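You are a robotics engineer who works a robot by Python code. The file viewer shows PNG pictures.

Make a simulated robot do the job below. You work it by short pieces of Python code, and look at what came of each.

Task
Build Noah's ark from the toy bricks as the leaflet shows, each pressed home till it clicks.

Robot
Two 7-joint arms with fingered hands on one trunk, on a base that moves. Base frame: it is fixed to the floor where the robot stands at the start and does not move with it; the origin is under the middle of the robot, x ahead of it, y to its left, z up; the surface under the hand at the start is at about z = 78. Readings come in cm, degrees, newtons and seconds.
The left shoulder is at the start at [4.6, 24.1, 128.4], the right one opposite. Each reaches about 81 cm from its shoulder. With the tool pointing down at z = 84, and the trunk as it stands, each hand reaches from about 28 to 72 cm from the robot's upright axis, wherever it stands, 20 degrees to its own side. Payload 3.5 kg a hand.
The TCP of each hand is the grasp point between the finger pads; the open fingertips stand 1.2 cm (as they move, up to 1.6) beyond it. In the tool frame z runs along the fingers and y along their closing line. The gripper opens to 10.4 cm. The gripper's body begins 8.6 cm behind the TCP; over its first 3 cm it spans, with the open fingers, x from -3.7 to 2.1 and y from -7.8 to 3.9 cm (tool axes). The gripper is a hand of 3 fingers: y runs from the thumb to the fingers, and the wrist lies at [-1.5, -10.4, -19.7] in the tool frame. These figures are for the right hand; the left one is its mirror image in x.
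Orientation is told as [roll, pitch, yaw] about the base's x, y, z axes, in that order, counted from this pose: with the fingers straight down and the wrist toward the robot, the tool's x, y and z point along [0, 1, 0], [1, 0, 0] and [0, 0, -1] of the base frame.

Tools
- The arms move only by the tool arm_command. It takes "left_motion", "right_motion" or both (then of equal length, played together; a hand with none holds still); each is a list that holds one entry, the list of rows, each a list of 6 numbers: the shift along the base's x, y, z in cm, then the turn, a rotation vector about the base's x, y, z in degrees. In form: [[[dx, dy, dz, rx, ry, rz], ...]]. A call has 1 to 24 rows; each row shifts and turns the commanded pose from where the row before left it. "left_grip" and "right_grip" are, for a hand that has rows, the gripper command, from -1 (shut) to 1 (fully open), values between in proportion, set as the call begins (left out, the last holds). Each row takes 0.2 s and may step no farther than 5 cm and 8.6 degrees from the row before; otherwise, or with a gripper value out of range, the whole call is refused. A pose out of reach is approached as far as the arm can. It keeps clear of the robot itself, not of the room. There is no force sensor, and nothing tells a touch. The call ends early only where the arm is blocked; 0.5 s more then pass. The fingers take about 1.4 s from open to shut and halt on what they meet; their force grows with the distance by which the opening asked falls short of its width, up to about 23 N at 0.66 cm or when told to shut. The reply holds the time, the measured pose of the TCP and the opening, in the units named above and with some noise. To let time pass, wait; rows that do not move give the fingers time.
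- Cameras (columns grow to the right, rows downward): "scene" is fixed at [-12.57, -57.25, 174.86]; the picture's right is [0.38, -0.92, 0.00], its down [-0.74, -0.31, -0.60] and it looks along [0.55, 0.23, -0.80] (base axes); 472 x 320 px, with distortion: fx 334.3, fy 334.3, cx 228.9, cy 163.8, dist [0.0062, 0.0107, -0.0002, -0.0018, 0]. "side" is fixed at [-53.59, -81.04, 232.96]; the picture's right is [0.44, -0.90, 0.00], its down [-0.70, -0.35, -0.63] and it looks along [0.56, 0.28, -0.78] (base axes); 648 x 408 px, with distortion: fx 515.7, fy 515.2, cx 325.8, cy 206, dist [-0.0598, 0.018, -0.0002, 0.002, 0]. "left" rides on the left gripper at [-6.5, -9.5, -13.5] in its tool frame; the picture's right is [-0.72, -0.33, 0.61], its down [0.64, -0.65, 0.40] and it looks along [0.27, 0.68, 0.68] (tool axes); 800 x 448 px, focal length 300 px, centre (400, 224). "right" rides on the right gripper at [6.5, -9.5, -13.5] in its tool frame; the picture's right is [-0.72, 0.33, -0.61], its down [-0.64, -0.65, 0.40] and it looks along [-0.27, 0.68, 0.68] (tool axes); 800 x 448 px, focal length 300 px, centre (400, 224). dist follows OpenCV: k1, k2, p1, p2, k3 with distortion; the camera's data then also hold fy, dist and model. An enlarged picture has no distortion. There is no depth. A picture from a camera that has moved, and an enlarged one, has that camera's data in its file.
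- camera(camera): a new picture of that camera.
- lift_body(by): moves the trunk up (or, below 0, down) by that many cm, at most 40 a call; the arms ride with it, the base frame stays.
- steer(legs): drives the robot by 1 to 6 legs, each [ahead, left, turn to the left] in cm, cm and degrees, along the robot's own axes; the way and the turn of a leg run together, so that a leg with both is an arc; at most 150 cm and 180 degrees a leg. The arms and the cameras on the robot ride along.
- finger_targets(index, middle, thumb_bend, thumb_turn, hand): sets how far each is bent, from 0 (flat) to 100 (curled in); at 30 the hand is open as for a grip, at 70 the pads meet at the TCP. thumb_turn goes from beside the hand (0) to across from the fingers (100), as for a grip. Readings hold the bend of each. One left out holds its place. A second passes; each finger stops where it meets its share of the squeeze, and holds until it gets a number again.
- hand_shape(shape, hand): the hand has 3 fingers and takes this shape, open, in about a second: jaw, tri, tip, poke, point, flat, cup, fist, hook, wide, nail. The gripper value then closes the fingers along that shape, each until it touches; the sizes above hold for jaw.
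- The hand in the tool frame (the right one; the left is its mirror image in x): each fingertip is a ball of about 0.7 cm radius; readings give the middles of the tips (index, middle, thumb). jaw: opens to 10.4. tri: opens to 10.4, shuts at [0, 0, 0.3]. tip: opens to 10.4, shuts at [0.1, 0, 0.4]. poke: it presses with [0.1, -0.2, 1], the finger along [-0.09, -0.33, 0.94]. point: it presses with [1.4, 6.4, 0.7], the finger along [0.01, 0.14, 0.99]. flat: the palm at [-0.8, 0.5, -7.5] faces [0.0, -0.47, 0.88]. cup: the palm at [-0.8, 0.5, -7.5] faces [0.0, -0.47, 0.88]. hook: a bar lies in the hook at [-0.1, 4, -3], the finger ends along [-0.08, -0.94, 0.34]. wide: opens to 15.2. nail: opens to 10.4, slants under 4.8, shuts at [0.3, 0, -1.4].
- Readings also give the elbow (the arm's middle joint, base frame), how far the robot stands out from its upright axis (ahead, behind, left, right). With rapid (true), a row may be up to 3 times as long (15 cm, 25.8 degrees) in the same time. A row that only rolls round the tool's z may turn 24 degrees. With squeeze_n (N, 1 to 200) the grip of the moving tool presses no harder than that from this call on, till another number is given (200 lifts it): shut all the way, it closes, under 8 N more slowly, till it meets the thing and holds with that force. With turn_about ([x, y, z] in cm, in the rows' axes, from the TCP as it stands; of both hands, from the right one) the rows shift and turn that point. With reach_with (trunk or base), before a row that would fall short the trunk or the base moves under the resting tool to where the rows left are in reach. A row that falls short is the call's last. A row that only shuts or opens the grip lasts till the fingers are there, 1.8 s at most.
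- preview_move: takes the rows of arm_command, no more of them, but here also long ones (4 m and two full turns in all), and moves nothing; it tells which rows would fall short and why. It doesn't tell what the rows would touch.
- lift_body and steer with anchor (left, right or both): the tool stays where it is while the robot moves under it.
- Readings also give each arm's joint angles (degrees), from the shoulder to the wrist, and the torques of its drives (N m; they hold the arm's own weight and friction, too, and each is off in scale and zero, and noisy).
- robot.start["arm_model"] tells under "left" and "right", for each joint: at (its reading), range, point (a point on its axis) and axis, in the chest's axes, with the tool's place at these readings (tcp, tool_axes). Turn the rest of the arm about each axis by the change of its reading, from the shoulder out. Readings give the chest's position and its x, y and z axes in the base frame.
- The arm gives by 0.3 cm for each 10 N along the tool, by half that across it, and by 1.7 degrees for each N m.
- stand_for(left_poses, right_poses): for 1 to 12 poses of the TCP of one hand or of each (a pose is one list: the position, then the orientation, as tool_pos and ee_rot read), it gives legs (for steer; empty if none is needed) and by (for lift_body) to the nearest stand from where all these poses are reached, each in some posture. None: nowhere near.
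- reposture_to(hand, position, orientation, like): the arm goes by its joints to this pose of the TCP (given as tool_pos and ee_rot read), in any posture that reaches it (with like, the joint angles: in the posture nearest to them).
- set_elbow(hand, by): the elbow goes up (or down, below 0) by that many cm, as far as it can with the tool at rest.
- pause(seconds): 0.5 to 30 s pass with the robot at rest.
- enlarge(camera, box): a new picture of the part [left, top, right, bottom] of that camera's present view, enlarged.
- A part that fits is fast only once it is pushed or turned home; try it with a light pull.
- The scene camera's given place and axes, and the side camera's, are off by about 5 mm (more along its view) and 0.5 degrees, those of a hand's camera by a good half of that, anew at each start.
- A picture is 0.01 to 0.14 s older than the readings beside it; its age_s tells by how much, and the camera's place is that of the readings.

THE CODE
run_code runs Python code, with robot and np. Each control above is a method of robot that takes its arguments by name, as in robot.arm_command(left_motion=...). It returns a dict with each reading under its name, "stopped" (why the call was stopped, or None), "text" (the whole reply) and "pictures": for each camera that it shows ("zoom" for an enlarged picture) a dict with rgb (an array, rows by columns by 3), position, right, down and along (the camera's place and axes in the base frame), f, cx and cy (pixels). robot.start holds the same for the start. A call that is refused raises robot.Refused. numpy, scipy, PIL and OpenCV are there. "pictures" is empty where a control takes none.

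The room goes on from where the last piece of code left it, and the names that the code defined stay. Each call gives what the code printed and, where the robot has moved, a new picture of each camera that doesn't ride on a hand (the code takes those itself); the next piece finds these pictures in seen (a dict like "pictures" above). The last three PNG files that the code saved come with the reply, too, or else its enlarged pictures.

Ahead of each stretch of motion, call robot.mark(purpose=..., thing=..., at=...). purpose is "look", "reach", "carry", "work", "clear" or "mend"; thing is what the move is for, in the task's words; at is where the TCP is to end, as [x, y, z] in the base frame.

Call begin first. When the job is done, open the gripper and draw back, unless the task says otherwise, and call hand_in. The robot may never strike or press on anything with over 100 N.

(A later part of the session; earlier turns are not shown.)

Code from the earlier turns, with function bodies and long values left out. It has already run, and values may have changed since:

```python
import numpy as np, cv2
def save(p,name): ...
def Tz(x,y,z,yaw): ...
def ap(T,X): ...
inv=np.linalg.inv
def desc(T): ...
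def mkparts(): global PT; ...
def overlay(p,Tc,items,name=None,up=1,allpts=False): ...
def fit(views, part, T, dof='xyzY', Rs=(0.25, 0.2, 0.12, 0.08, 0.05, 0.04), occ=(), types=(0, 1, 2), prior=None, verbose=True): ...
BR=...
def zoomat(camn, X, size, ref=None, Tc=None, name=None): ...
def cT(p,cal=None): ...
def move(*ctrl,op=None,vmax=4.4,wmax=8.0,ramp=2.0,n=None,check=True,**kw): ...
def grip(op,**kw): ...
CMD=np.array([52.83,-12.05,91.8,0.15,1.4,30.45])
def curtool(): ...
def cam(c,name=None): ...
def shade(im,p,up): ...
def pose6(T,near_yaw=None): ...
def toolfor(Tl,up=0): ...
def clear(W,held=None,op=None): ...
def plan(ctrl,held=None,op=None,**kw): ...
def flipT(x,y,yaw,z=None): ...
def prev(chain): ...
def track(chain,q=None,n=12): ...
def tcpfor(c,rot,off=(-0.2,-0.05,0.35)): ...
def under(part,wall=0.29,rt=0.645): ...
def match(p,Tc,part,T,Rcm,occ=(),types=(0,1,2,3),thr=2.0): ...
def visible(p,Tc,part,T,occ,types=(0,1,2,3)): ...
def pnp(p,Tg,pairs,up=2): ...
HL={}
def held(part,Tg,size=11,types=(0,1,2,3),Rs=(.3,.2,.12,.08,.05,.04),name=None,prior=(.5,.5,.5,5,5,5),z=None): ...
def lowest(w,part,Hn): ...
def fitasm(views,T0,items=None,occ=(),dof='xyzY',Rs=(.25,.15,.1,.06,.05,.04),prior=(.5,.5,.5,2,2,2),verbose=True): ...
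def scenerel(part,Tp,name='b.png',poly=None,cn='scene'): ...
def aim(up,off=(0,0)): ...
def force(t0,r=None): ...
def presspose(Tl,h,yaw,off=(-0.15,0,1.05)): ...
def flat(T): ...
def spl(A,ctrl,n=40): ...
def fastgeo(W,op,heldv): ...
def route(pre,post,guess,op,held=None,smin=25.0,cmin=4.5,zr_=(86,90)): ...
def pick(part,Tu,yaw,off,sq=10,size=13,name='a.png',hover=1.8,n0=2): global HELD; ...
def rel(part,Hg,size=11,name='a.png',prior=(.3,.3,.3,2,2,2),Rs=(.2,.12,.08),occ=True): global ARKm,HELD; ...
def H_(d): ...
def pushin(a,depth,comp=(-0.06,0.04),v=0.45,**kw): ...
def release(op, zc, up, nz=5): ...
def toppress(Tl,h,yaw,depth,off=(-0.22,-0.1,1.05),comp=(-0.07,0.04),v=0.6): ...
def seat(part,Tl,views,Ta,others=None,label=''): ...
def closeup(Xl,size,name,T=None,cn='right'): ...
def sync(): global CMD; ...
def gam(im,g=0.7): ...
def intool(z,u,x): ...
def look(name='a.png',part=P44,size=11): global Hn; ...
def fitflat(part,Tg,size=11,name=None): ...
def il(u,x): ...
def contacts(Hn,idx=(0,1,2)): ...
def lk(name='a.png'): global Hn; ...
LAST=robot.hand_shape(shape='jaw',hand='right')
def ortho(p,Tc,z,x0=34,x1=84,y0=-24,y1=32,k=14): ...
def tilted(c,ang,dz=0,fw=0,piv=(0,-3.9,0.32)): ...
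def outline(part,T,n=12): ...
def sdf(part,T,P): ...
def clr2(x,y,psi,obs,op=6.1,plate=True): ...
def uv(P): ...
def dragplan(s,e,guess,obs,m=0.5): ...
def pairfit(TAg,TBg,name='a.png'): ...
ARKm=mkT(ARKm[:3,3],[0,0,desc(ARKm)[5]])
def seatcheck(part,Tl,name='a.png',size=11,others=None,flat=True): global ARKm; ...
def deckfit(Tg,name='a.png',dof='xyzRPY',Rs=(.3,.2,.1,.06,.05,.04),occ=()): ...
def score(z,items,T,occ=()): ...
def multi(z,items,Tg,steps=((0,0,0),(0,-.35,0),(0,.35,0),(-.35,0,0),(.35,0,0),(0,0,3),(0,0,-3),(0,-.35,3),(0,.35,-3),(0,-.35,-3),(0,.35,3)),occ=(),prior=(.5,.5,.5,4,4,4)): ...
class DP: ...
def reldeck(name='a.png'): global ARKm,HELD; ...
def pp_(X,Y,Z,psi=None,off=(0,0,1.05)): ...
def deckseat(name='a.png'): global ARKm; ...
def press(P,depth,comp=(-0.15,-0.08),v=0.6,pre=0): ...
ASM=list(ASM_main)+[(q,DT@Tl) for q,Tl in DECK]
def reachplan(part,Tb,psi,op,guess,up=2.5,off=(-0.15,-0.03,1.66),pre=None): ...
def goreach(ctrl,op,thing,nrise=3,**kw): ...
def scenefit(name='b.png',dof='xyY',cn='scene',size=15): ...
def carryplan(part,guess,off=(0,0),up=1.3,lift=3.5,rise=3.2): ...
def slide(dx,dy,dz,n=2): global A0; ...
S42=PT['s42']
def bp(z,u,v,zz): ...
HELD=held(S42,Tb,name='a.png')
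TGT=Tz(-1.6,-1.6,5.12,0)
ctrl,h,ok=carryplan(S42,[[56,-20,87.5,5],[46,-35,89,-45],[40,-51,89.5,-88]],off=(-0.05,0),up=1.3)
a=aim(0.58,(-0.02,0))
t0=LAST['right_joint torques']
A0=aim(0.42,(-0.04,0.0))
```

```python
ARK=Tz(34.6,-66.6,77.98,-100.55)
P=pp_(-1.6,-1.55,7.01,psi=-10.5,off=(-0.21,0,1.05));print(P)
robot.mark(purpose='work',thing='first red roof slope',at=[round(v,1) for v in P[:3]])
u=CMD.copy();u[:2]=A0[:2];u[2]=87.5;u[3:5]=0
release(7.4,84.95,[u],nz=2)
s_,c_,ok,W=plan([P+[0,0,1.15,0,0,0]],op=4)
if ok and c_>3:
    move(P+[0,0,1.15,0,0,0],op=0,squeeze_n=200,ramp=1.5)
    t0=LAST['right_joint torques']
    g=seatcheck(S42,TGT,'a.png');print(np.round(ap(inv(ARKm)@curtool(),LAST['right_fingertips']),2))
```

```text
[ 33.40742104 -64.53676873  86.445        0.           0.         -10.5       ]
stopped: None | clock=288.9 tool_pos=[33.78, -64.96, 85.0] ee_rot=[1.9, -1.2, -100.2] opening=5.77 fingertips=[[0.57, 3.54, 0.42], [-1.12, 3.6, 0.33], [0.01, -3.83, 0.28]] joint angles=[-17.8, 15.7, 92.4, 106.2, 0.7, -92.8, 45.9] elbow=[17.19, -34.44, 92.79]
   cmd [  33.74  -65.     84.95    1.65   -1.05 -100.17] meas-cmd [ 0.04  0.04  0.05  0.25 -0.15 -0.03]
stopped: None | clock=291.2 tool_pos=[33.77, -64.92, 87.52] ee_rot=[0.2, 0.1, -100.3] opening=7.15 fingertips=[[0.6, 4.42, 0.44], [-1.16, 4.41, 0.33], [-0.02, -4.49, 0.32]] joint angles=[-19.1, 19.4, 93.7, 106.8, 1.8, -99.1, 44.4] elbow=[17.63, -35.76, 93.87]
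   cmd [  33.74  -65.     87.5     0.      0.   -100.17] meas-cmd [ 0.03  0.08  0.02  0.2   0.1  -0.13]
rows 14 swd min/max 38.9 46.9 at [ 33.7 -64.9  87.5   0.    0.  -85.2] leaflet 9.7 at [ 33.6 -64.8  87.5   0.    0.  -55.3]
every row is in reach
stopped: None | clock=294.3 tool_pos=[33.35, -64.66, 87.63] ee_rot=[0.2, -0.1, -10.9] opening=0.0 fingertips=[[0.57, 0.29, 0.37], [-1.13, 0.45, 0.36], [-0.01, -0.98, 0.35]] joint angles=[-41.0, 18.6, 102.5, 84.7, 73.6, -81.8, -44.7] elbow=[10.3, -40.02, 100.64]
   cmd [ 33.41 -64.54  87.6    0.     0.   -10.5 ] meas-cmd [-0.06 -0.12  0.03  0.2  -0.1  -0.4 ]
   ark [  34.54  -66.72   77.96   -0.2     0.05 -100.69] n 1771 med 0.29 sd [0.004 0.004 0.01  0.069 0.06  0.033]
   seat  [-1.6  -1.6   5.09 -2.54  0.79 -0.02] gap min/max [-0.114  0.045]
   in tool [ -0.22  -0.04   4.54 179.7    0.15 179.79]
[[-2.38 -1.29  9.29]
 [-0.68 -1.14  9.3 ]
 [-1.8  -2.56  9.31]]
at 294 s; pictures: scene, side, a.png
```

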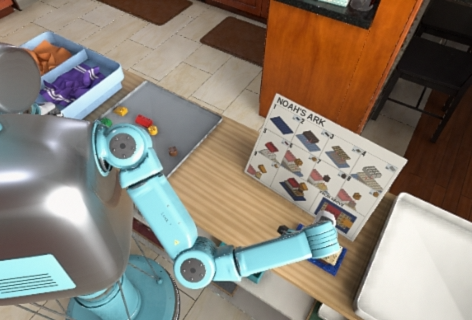

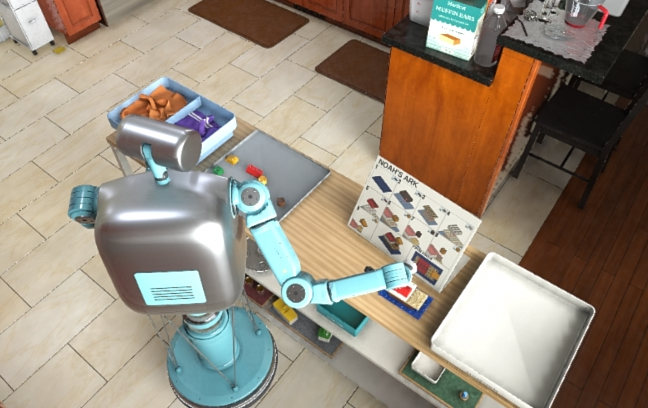

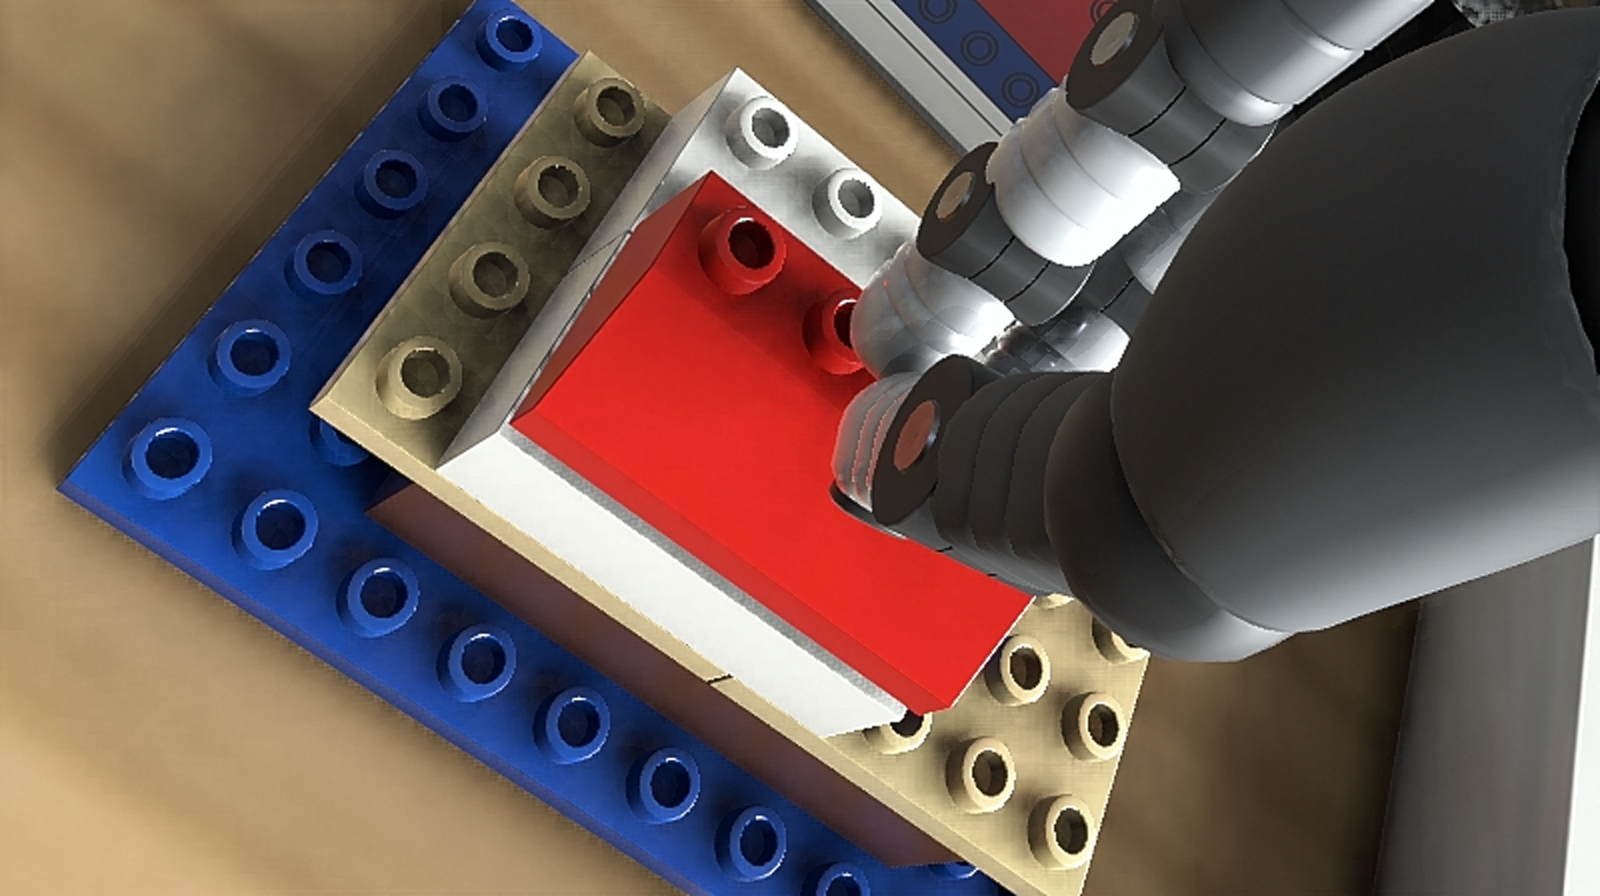

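```python
P=P+np.r_[ARK[:3,:3]@np.array([-0.03,-0.08,0]),0,0,0]
press(P,1.9,comp=(-0.05,-0.07))
g=seatcheck(S42,TGT,'a.png');print(np.round(ap(inv(ARKm)@curtool(),LAST['right_fingertips']),2))
```

```text
stopped: None | clock=295.9 tool_pos=[33.6, -64.56, 86.39] ee_rot=[-0.4, -1.3, -10.8] opening=0.0 fingertips=[[0.58, -0.02, 0.27], [-1.01, -0.09, 0.32], [-0.08, -0.44, 0.21]] joint angles=[-39.6, 18.2, 101.4, 83.5, 73.2, -79.5, -46.6] elbow=[10.42, -39.57, 100.11]
   cmd [ 33.22 -64.37  84.54   0.     0.   -10.5 ] meas-cmd [ 0.38 -0.19  1.84 -0.4  -1.3  -0.3 ]
   force (array([  0.4,   5. , -35.8]), -37.5)
   ark [  34.51  -66.6    77.89   -0.13   -0.05 -100.62] n 1825 med 0.31 sd [0.004 0.004 0.009 0.06  0.06  0.032]
   seat  [-1.6  -1.6   5.06 -1.04 -0.27  0.  ] gap min/max [-0.089 -0.028]
   in tool [ -0.21  -0.4    3.37 178.57  -0.35 179.81]
[[-2.4  -1.3   8.22]
 [-0.81 -1.37  8.18]
 [-1.75 -1.72  8.27]]
at 296 s; pictures: scene, side, a.png
```

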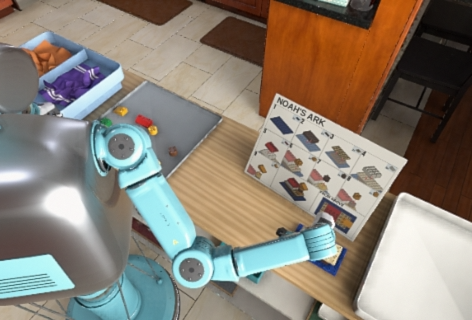

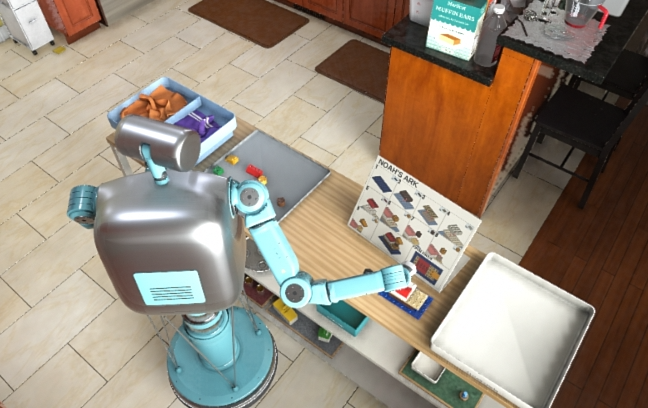

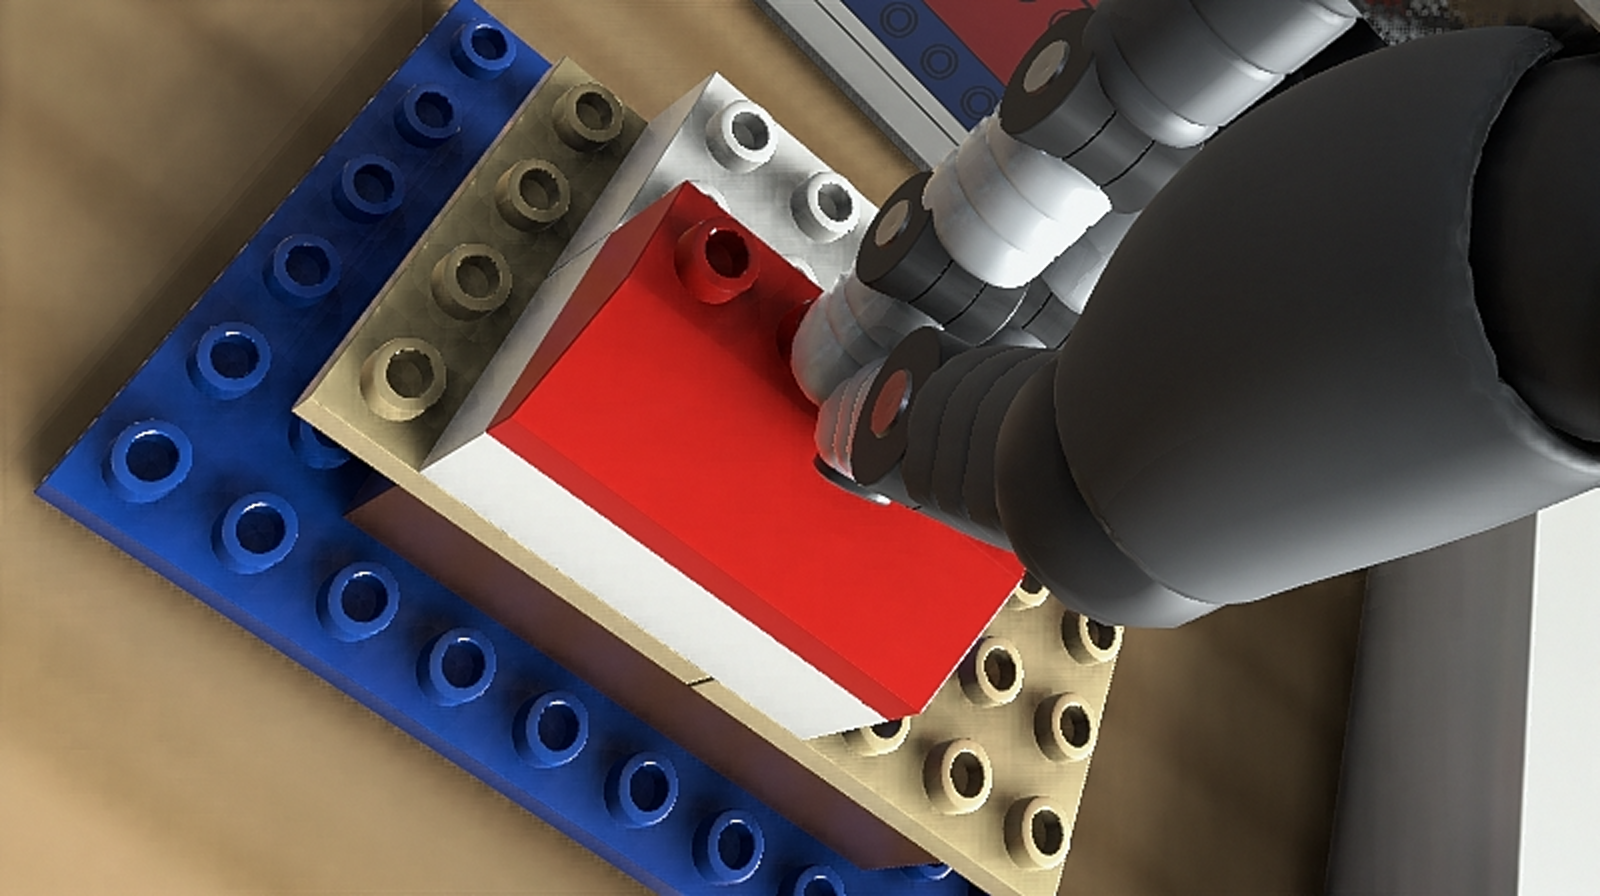

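```python
closeup([-4.2,-1.8,5.3],4.5,'a.png');closeup([0.3,-3.2,4.5],4.5,'b.png')
```

```text
at 296 s; pictures: a.png, b.png
```

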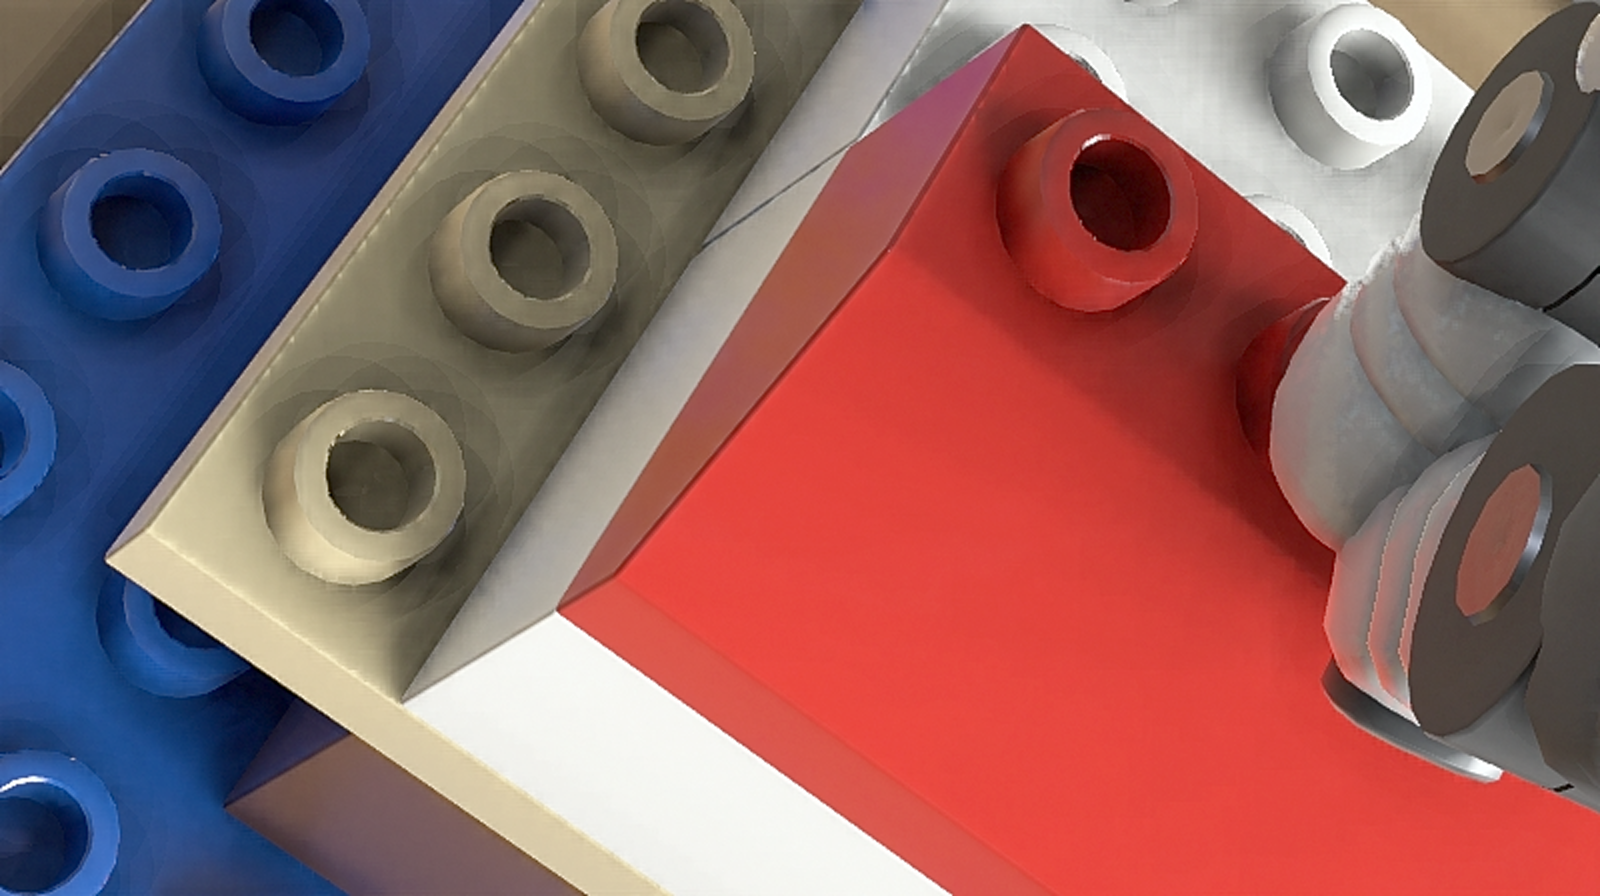

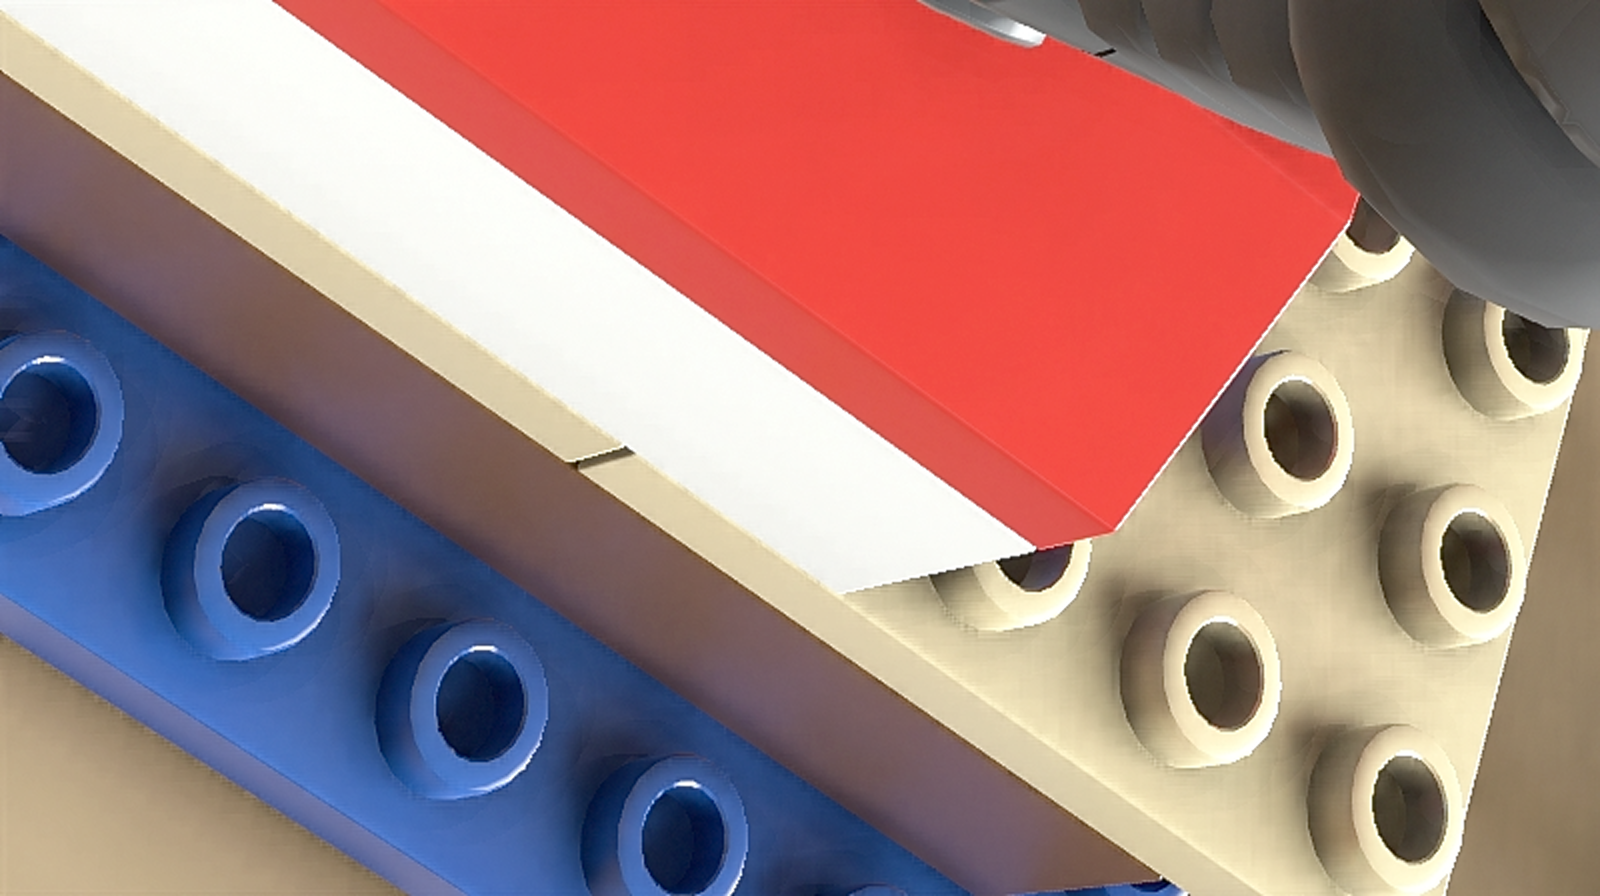

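```python
ASM.append((S42,TGT.copy()));ARK=Tz(34.53,-66.63,77.98,-100.62)
R22=PT['r22']
vs=[]
for cn in ['scene','side']:
    zz=zoomat(cn,[58,6,79],16,Tc=cT(cam(cn)));vs.append((zz,cT(zz)))
Ta_=fit(vs[:1],S42,BR['redA'][1],dof='xyY',Rs=(.3,.2,.12,.08))
Ty=fit(vs[:1],R22,BR['yround'][1],dof='xyY',Rs=(.4,.3,.2,.12,.08))
save(overlay(vs[0][0],vs[0][1],[(S42,Ta_),(R22,Ty)],None,3),'a.png')
print(desc(inv(Ta_)@Ty))
ctrl,g,ok=reachplan(S42,BR['redA'][1],82.6,7.4,[[39,-50,90,5],[45,-30,88,30],[54,-8,87,62]],up=2.0,off=(-0.05,-0.1,1.5))
print(g)
```

```text
[ 59.63   8.95  78.34   0.     0.   -97.49] n 245 med px 0.23 sd [0.01  0.015 0.293]
[ 56.91   3.2   78.34   0.     0.   -91.61] n 122 med px 0.21 sd [0.016 0.015 0.972]
[ 6.06 -1.95  0.    0.    0.    5.88]
[[41.3, -42.1, 89.9, 16.9], [46.3, -28.0, 88.0, 35.1], [51.5, -13.7, 87.0, 53.9]]
rows 22 swd min/max 25.3 47.7 at [ 47.8 -23.8  87.7   0.    0.   40.6] leaflet 7.4 at [ 33.2 -64.4  84.5   0.    0.  -10.5]
every row is in reach
[[33.2, -64.4, 84.5, -10.5], [33.2, -64.4, 85.6, -10.5], [33.6, -63.5, 88.4, -9.4], [35.0, -59.5, 89.0, -4.5], [36.4, -55.6, 89.3, 0.4], [37.8, -51.6, 89.4, 5.3], [39.3, -47.6, 89.5, 10.2], [40.7, -43.6, 89.4, 15.2], [42.1, -39.6, 89.3, 20.2], [43.5, -35.7, 89.0, 25.2], [45.0, -31.7, 88.6, 30.3], [46.4, -27.7, 88.1, 35.4], [47.8, -23.8, 87.7, 40.6], [49.2, -19.8, 87.4, 45.8], [50.7, -15.8, 87.1, 50.9], [52.1, -11.9, 86.8, 56.0], [53.5, -7.9, 86.4, 61.1], [54.9, -3.9, 86.0, 66.2], [56.3, 0.0, 85.5, 71.2], [57.7, 4.0, 84.9, 76.2], [59.1, 7.7, 83.6, 81.0], [59.5, 9.0, 80.9, 82.6], [59.6, 9.0, 79.9, 82.6]]
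[59.5539659  9.0401    79.88       0.         0.        82.6      ]
at 296 s; pictures: scene, side, a.png
```

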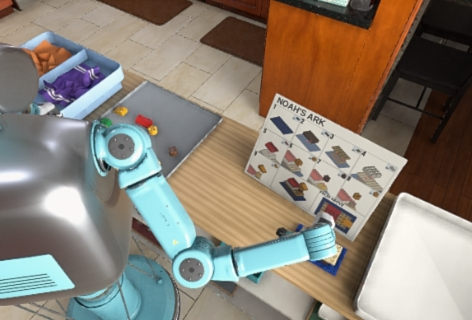

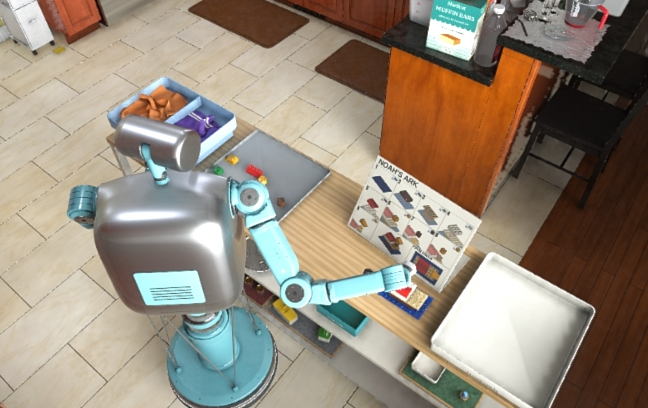

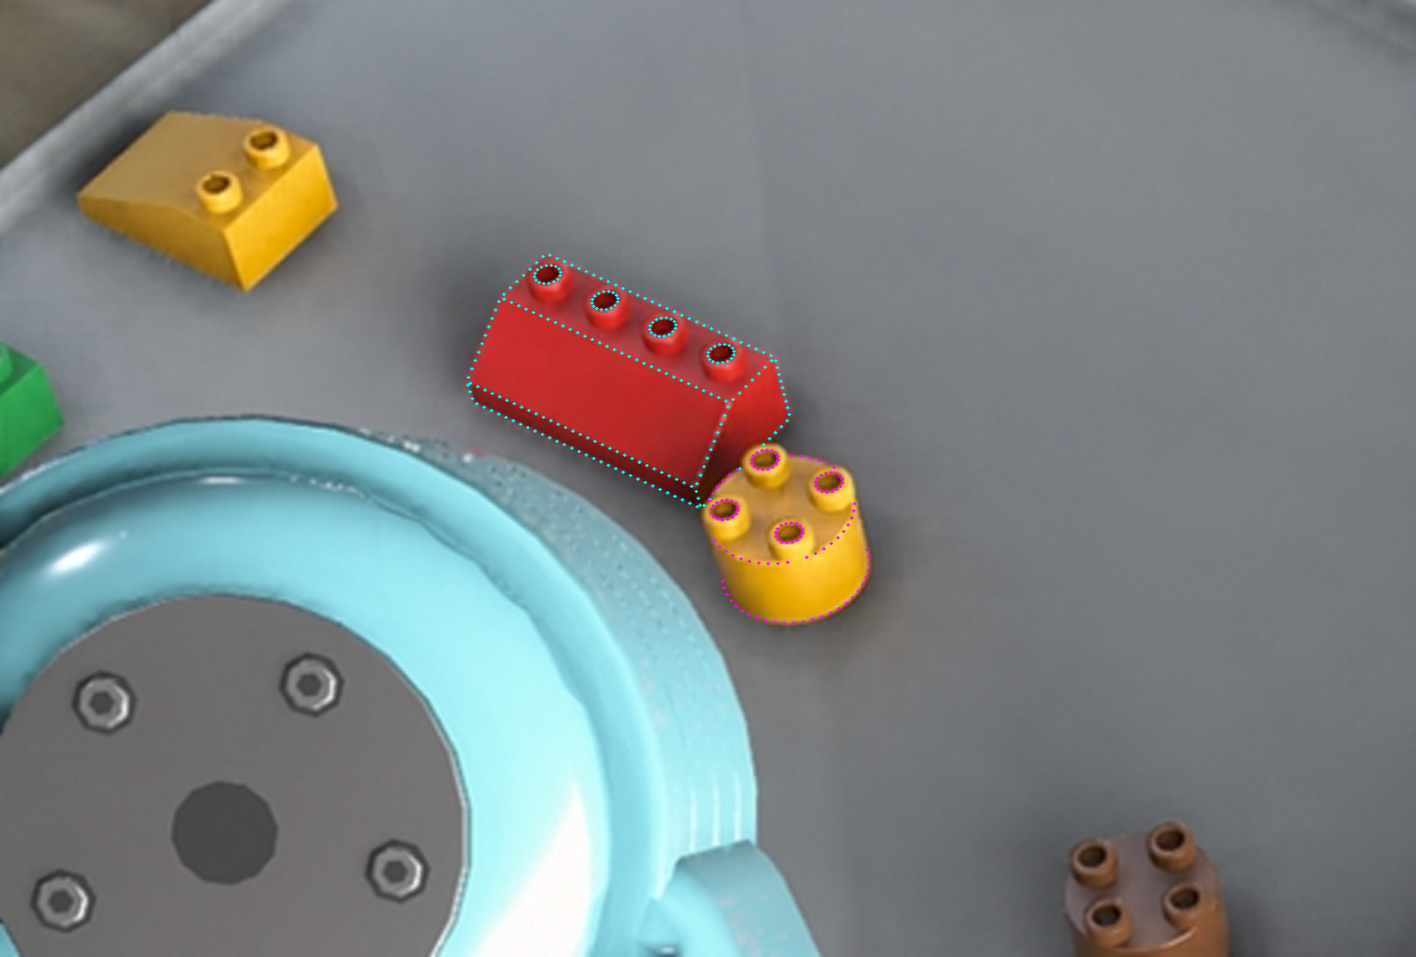

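```python
BR['yround'][1]=Ty;BR['redA'][1]=Ta_
g=tcpfor([Ta_[0,3],Ta_[1,3],78.38],[0,0,82.5],(0.05,-0.2,1.5))
ctrl2=ctrl[:-3]+[g+[0,0,5.3,0,0,0],g+[0,0,3.5,0,0,0],g+[0,0,2.3,0,0,0]]
goreach(ctrl2,7.3,'second red roof slope')
Tb,Hn=fitflat(S42,Ta_,size=13,name='a.png')
z=HL['z'];Ty2=fit([(z,cT(z))],R22,Ty,dof='xyY',Rs=(.4,.3,.2,.12,.08));print(desc(inv(curtool())@Ty2))
```

```text
stopped: None | clock=297.0 tool_pos=[33.12, -64.47, 88.42] ee_rot=[0.1, -0.1, -10.9] opening=0.0 fingertips=[[0.62, 0.18, 0.31], [-1.01, -0.09, 0.32], [-0.13, -0.44, 0.23]] joint angles=[-41.9, 18.4, 102.8, 85.7, 74.3, -82.2, -43.7] elbow=[9.86, -40.15, 101.11]
   cmd [ 33.22 -64.37  88.39   0.     0.   -10.5 ] meas-cmd [-0.1  -0.1   0.03  0.1  -0.1  -0.4 ]
stopped: None | clock=301.6 tool_pos=[59.73, 9.25, 82.01] ee_rot=[0.2, 0.1, 82.5] opening=7.46 fingertips=[[0.56, 4.44, 0.41], [-1.17, 4.34, 0.32], [-0.05, -4.38, 0.32]] joint angles=[33.9, 18.1, -11.9, 91.6, 45.8, -83.5, -35.9] elbow=[39.92, -18.65, 93.62]
   cmd [59.71  9.14 82.18  0.    0.   82.5 ] meas-cmd [ 0.02  0.11 -0.17  0.2   0.1   0.  ]
[ 59.6    8.83  78.33  -0.58  -0.03 -97.47] n 196 med px 0.29 sd [0.017 0.026 0.04  0.42  0.419 0.187]
   in tool [  0.06  -0.42   3.68 179.62  -0.07 -90.03]
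[ 56.88   3.08  78.34   0.     0.   -91.67] n 82 med px 0.55 sd [0.01  0.009 0.672]
[   2.01   -6.48    3.69 -179.79   -0.08  -95.83]
at 302 s; pictures: scene, side, a.png
```

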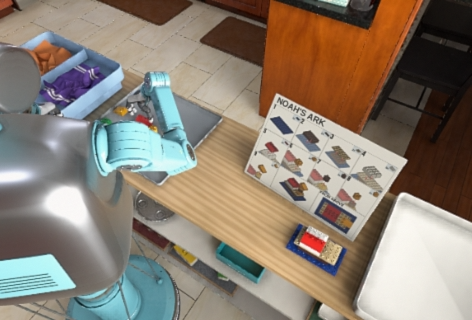

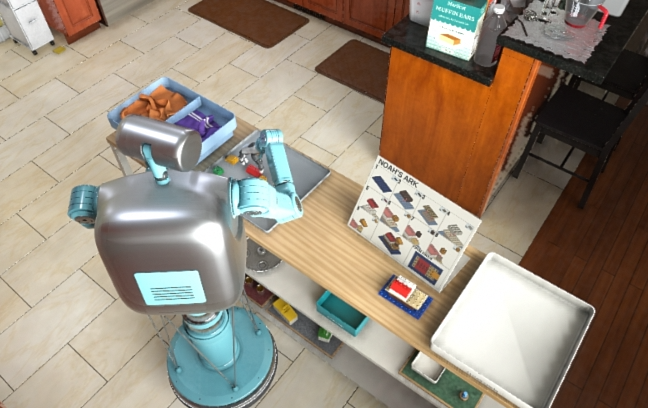

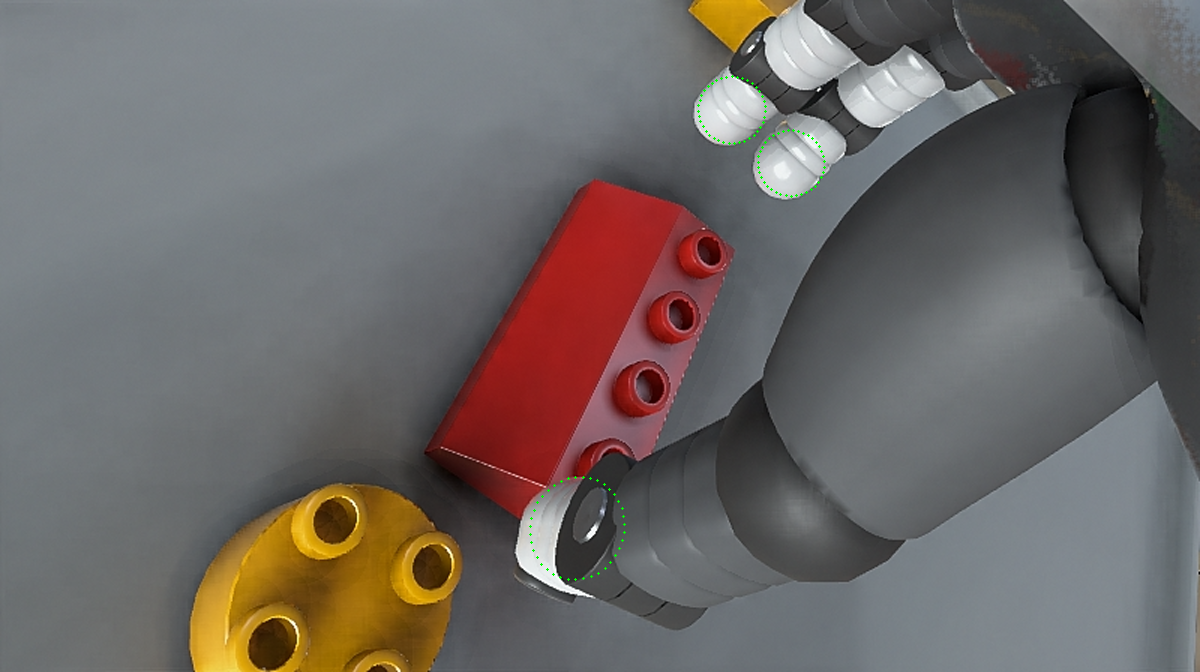

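```python
d=curtool()[:3,:3]@np.array([0.05,-0.24,2.15]);g=CMD+np.r_[d,0,0,0]
move(CMD+np.r_[d[:2],-0.7,0,0,0],g,n=3,ramp=1.0)
grip(0,squeeze_n=8)
HELD=held(S42,Tb,name='a.png')
TGT=Tz(-1.6,1.6,5.12,180)
Ts=scenefit('b.png')
ctrl,h,ok=carryplan(S42,[[52,-12,87.5,40],[46,-33,89.5,-25],[41,-51,90.5,-75]],off=(-0.05,0.5),up=1.3,rise=4)
print(h)
```

```text
stopped: None | clock=302.6 tool_pos=[59.62, 8.92, 79.97] ee_rot=[0.2, 0.0, 82.4] opening=7.46 fingertips=[[0.56, 4.44, 0.41], [-1.17, 4.34, 0.32], [-0.05, -4.38, 0.32]] joint angles=[31.9, 18.1, -12.0, 90.1, 45.7, -80.5, -37.8] elbow=[38.66, -18.99, 92.98]
   cmd [59.62  8.91 80.03  0.    0.   82.5 ] meas-cmd [ 0.    0.01 -0.06  0.2   0.   -0.1 ]
stopped: None | clock=304.2 tool_pos=[59.62, 8.93, 80.0] ee_rot=[0.2, 0.0, 82.4] opening=5.75 fingertips=[[0.63, 3.36, 0.34], [-1.13, 3.51, 0.35], [0.03, -3.83, 0.21]] joint angles=[31.9, 18.1, -12.0, 90.1, 45.7, -80.6, -37.7] elbow=[38.66, -18.99, 92.98]
   cmd [59.62  8.91 80.03  0.    0.   82.5 ] meas-cmd [ 0.    0.02 -0.03  0.2   0.   -0.1 ]
[ 59.6    8.58  78.49  -0.51  -1.26 -98.7 ] n 113 med px 0.26 sd [0.027 0.052 0.07  1.006 0.56  0.341]
   in tool [ -0.04  -0.35   1.51 179.69   1.26 -88.89]
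   ark [  34.47  -66.55   77.98    0.      0.   -100.56] n 1462 med 0.21 sd [0.003 0.003 0.034]
[[54.3, -17.7, 87.5, 31.0], [50.4, -34.1, 89.5, -1.7], [44.4, -45.6, 90.5, -42.5]]
rows 26 swd min/max 25.0 45.1 at [ 50.5 -31.9  89.2   0.    0.    0.5] leaflet 4.5 at [ 50.5 -31.9  89.2   0.    0.    0.5]
every row is in reach
[[59.6, 8.9, 82.5, 78.4], [59.6, 8.9, 82.5, 79.5], [59.4, 7.8, 80.4, 82.5], [58.6, 3.7, 72.5, 83.6], [57.7, -0.4, 64.5, 84.2], [56.9, -4.5, 56.5, 84.6], [56.1, -8.6, 48.5, 85.1], [55.2, -12.7, 40.5, 85.5], [54.3, -16.8, 32.5, 85.9], [53.5, -20.9, 24.5, 86.3], [52.5, -24.8, 16.5, 86.8], [51.6, -28.5, 8.5, 87.2], [50.5, -31.9, 0.5, 87.6], [49.5, -34.9, -7.5, 87.9], [48.3, -37.6, -15.5, 88.2], [47.2, -40.2, -23.5, 88.4], [46.1, -42.7, -31.5, 88.5], [44.9, -45.2, -39.5, 88.6], [43.8, -47.8, -47.4, 88.7], [42.7, -50.4, -55.4, 88.8], [41.6, -53.1, -63.4, 88.8], [40.6, -55.8, -71.4, 88.8], [39.5, -58.6, -79.4, 88.7], [38.5, -61.4, -87.4, 88.5], [37.4, -64.3, -95.4, 87.9], [36.9, -65.7, -99.5, 85.5], [36.9, -65.7, -99.5, 84.4]]
[ 36.89021237 -65.71357047  85.91604672  -0.33701466  -1.2532329  -99.50749944]
at 304 s; pictures: scene, side, a.png, b.png
```

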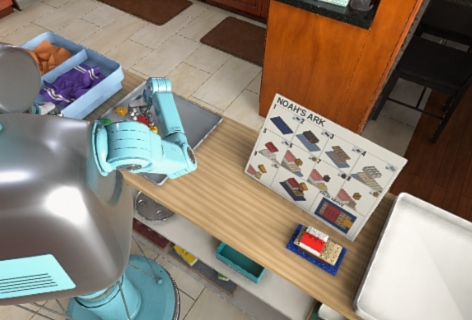

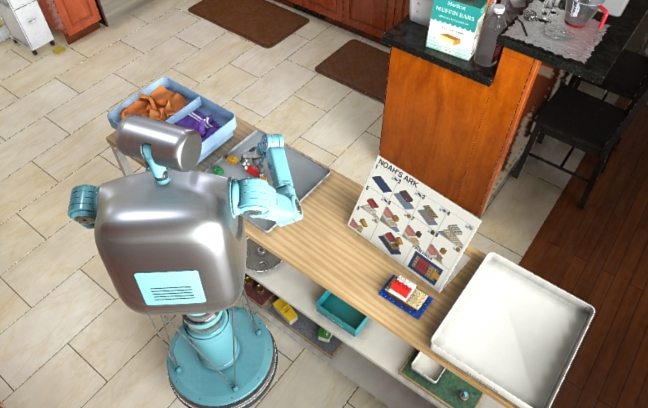

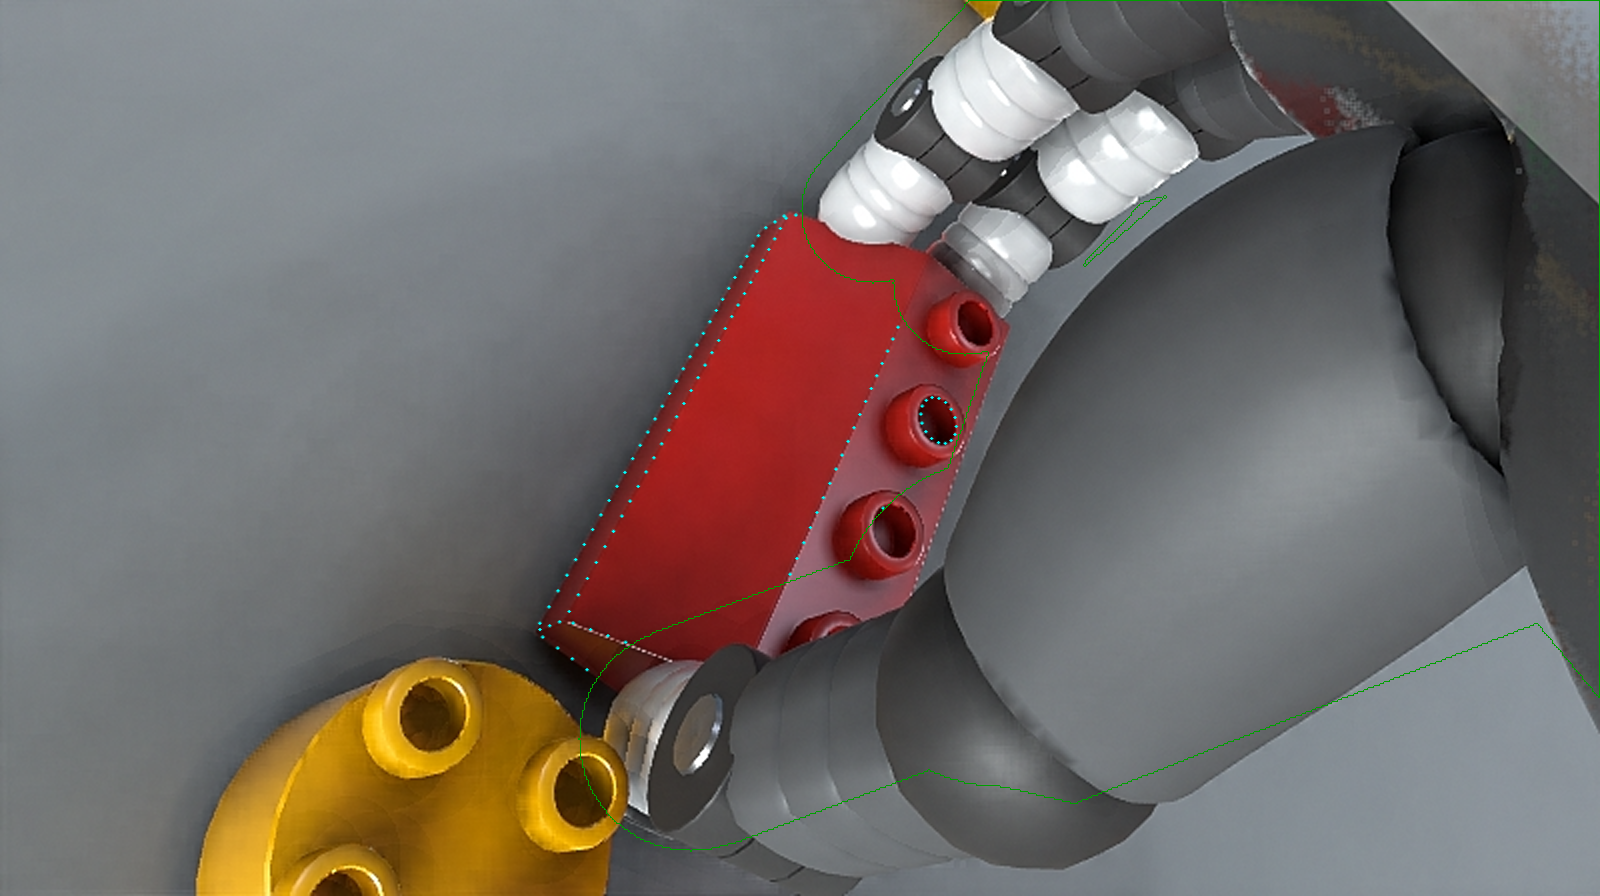

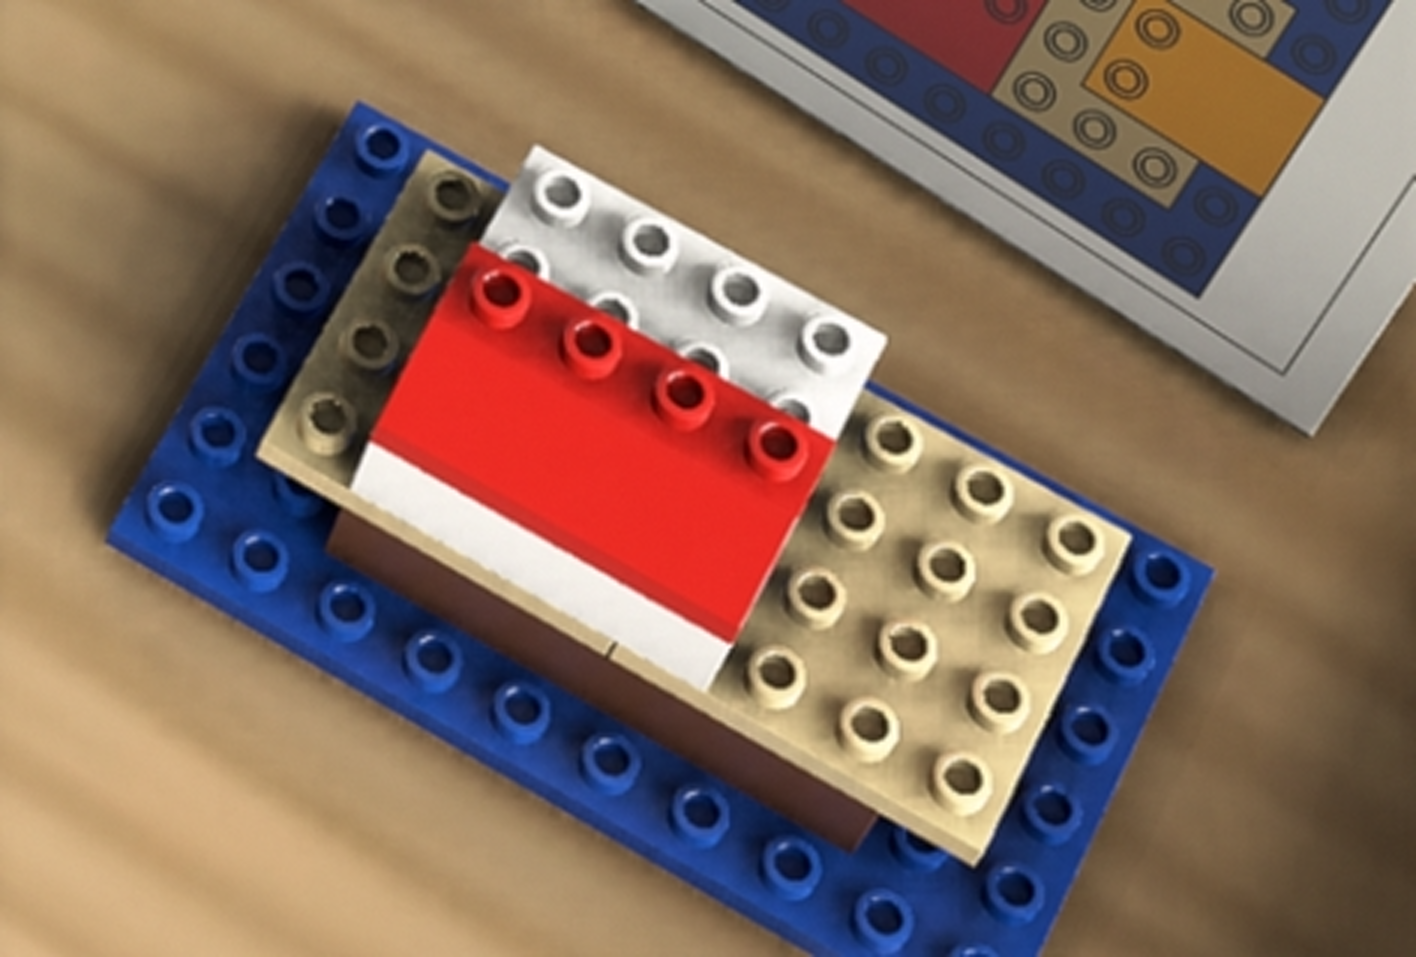

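```python
robot.mark(purpose='carry',thing='second red roof slope',at=[36.4,-65.6,85.0])
move(ctrl[0]-[0,0,.7,0,0,0],n=3,ramp=1,check=False)
HELD=held(S42,curtool()@HELD,name='a.png',prior=(.3,.3,.3,3,3,3))
```

```text
stopped: None | clock=305.1 tool_pos=[59.63, 8.89, 82.87] ee_rot=[0.2, 0.0, 82.4] opening=5.74 fingertips=[[0.63, 3.36, 0.34], [-1.13, 3.51, 0.35], [0.01, -4.03, 0.2]] joint angles=[33.7, 18.9, -11.6, 93.4, 46.4, -84.5, -34.9] elbow=[39.72, -19.24, 93.23]
   cmd [59.62  8.91 82.83  0.    0.   82.5 ] meas-cmd [ 0.01 -0.02  0.04  0.2   0.   -0.1 ]
[ 59.6    8.5   81.38  -0.75  -1.59 -98.85] n 116 med px 0.24 sd [0.022 0.045 0.05  0.824 0.442 0.283]
   in tool [ -0.03  -0.39   1.49 179.45   1.59 -88.75]
at 305 s; pictures: scene, side, a.png
```

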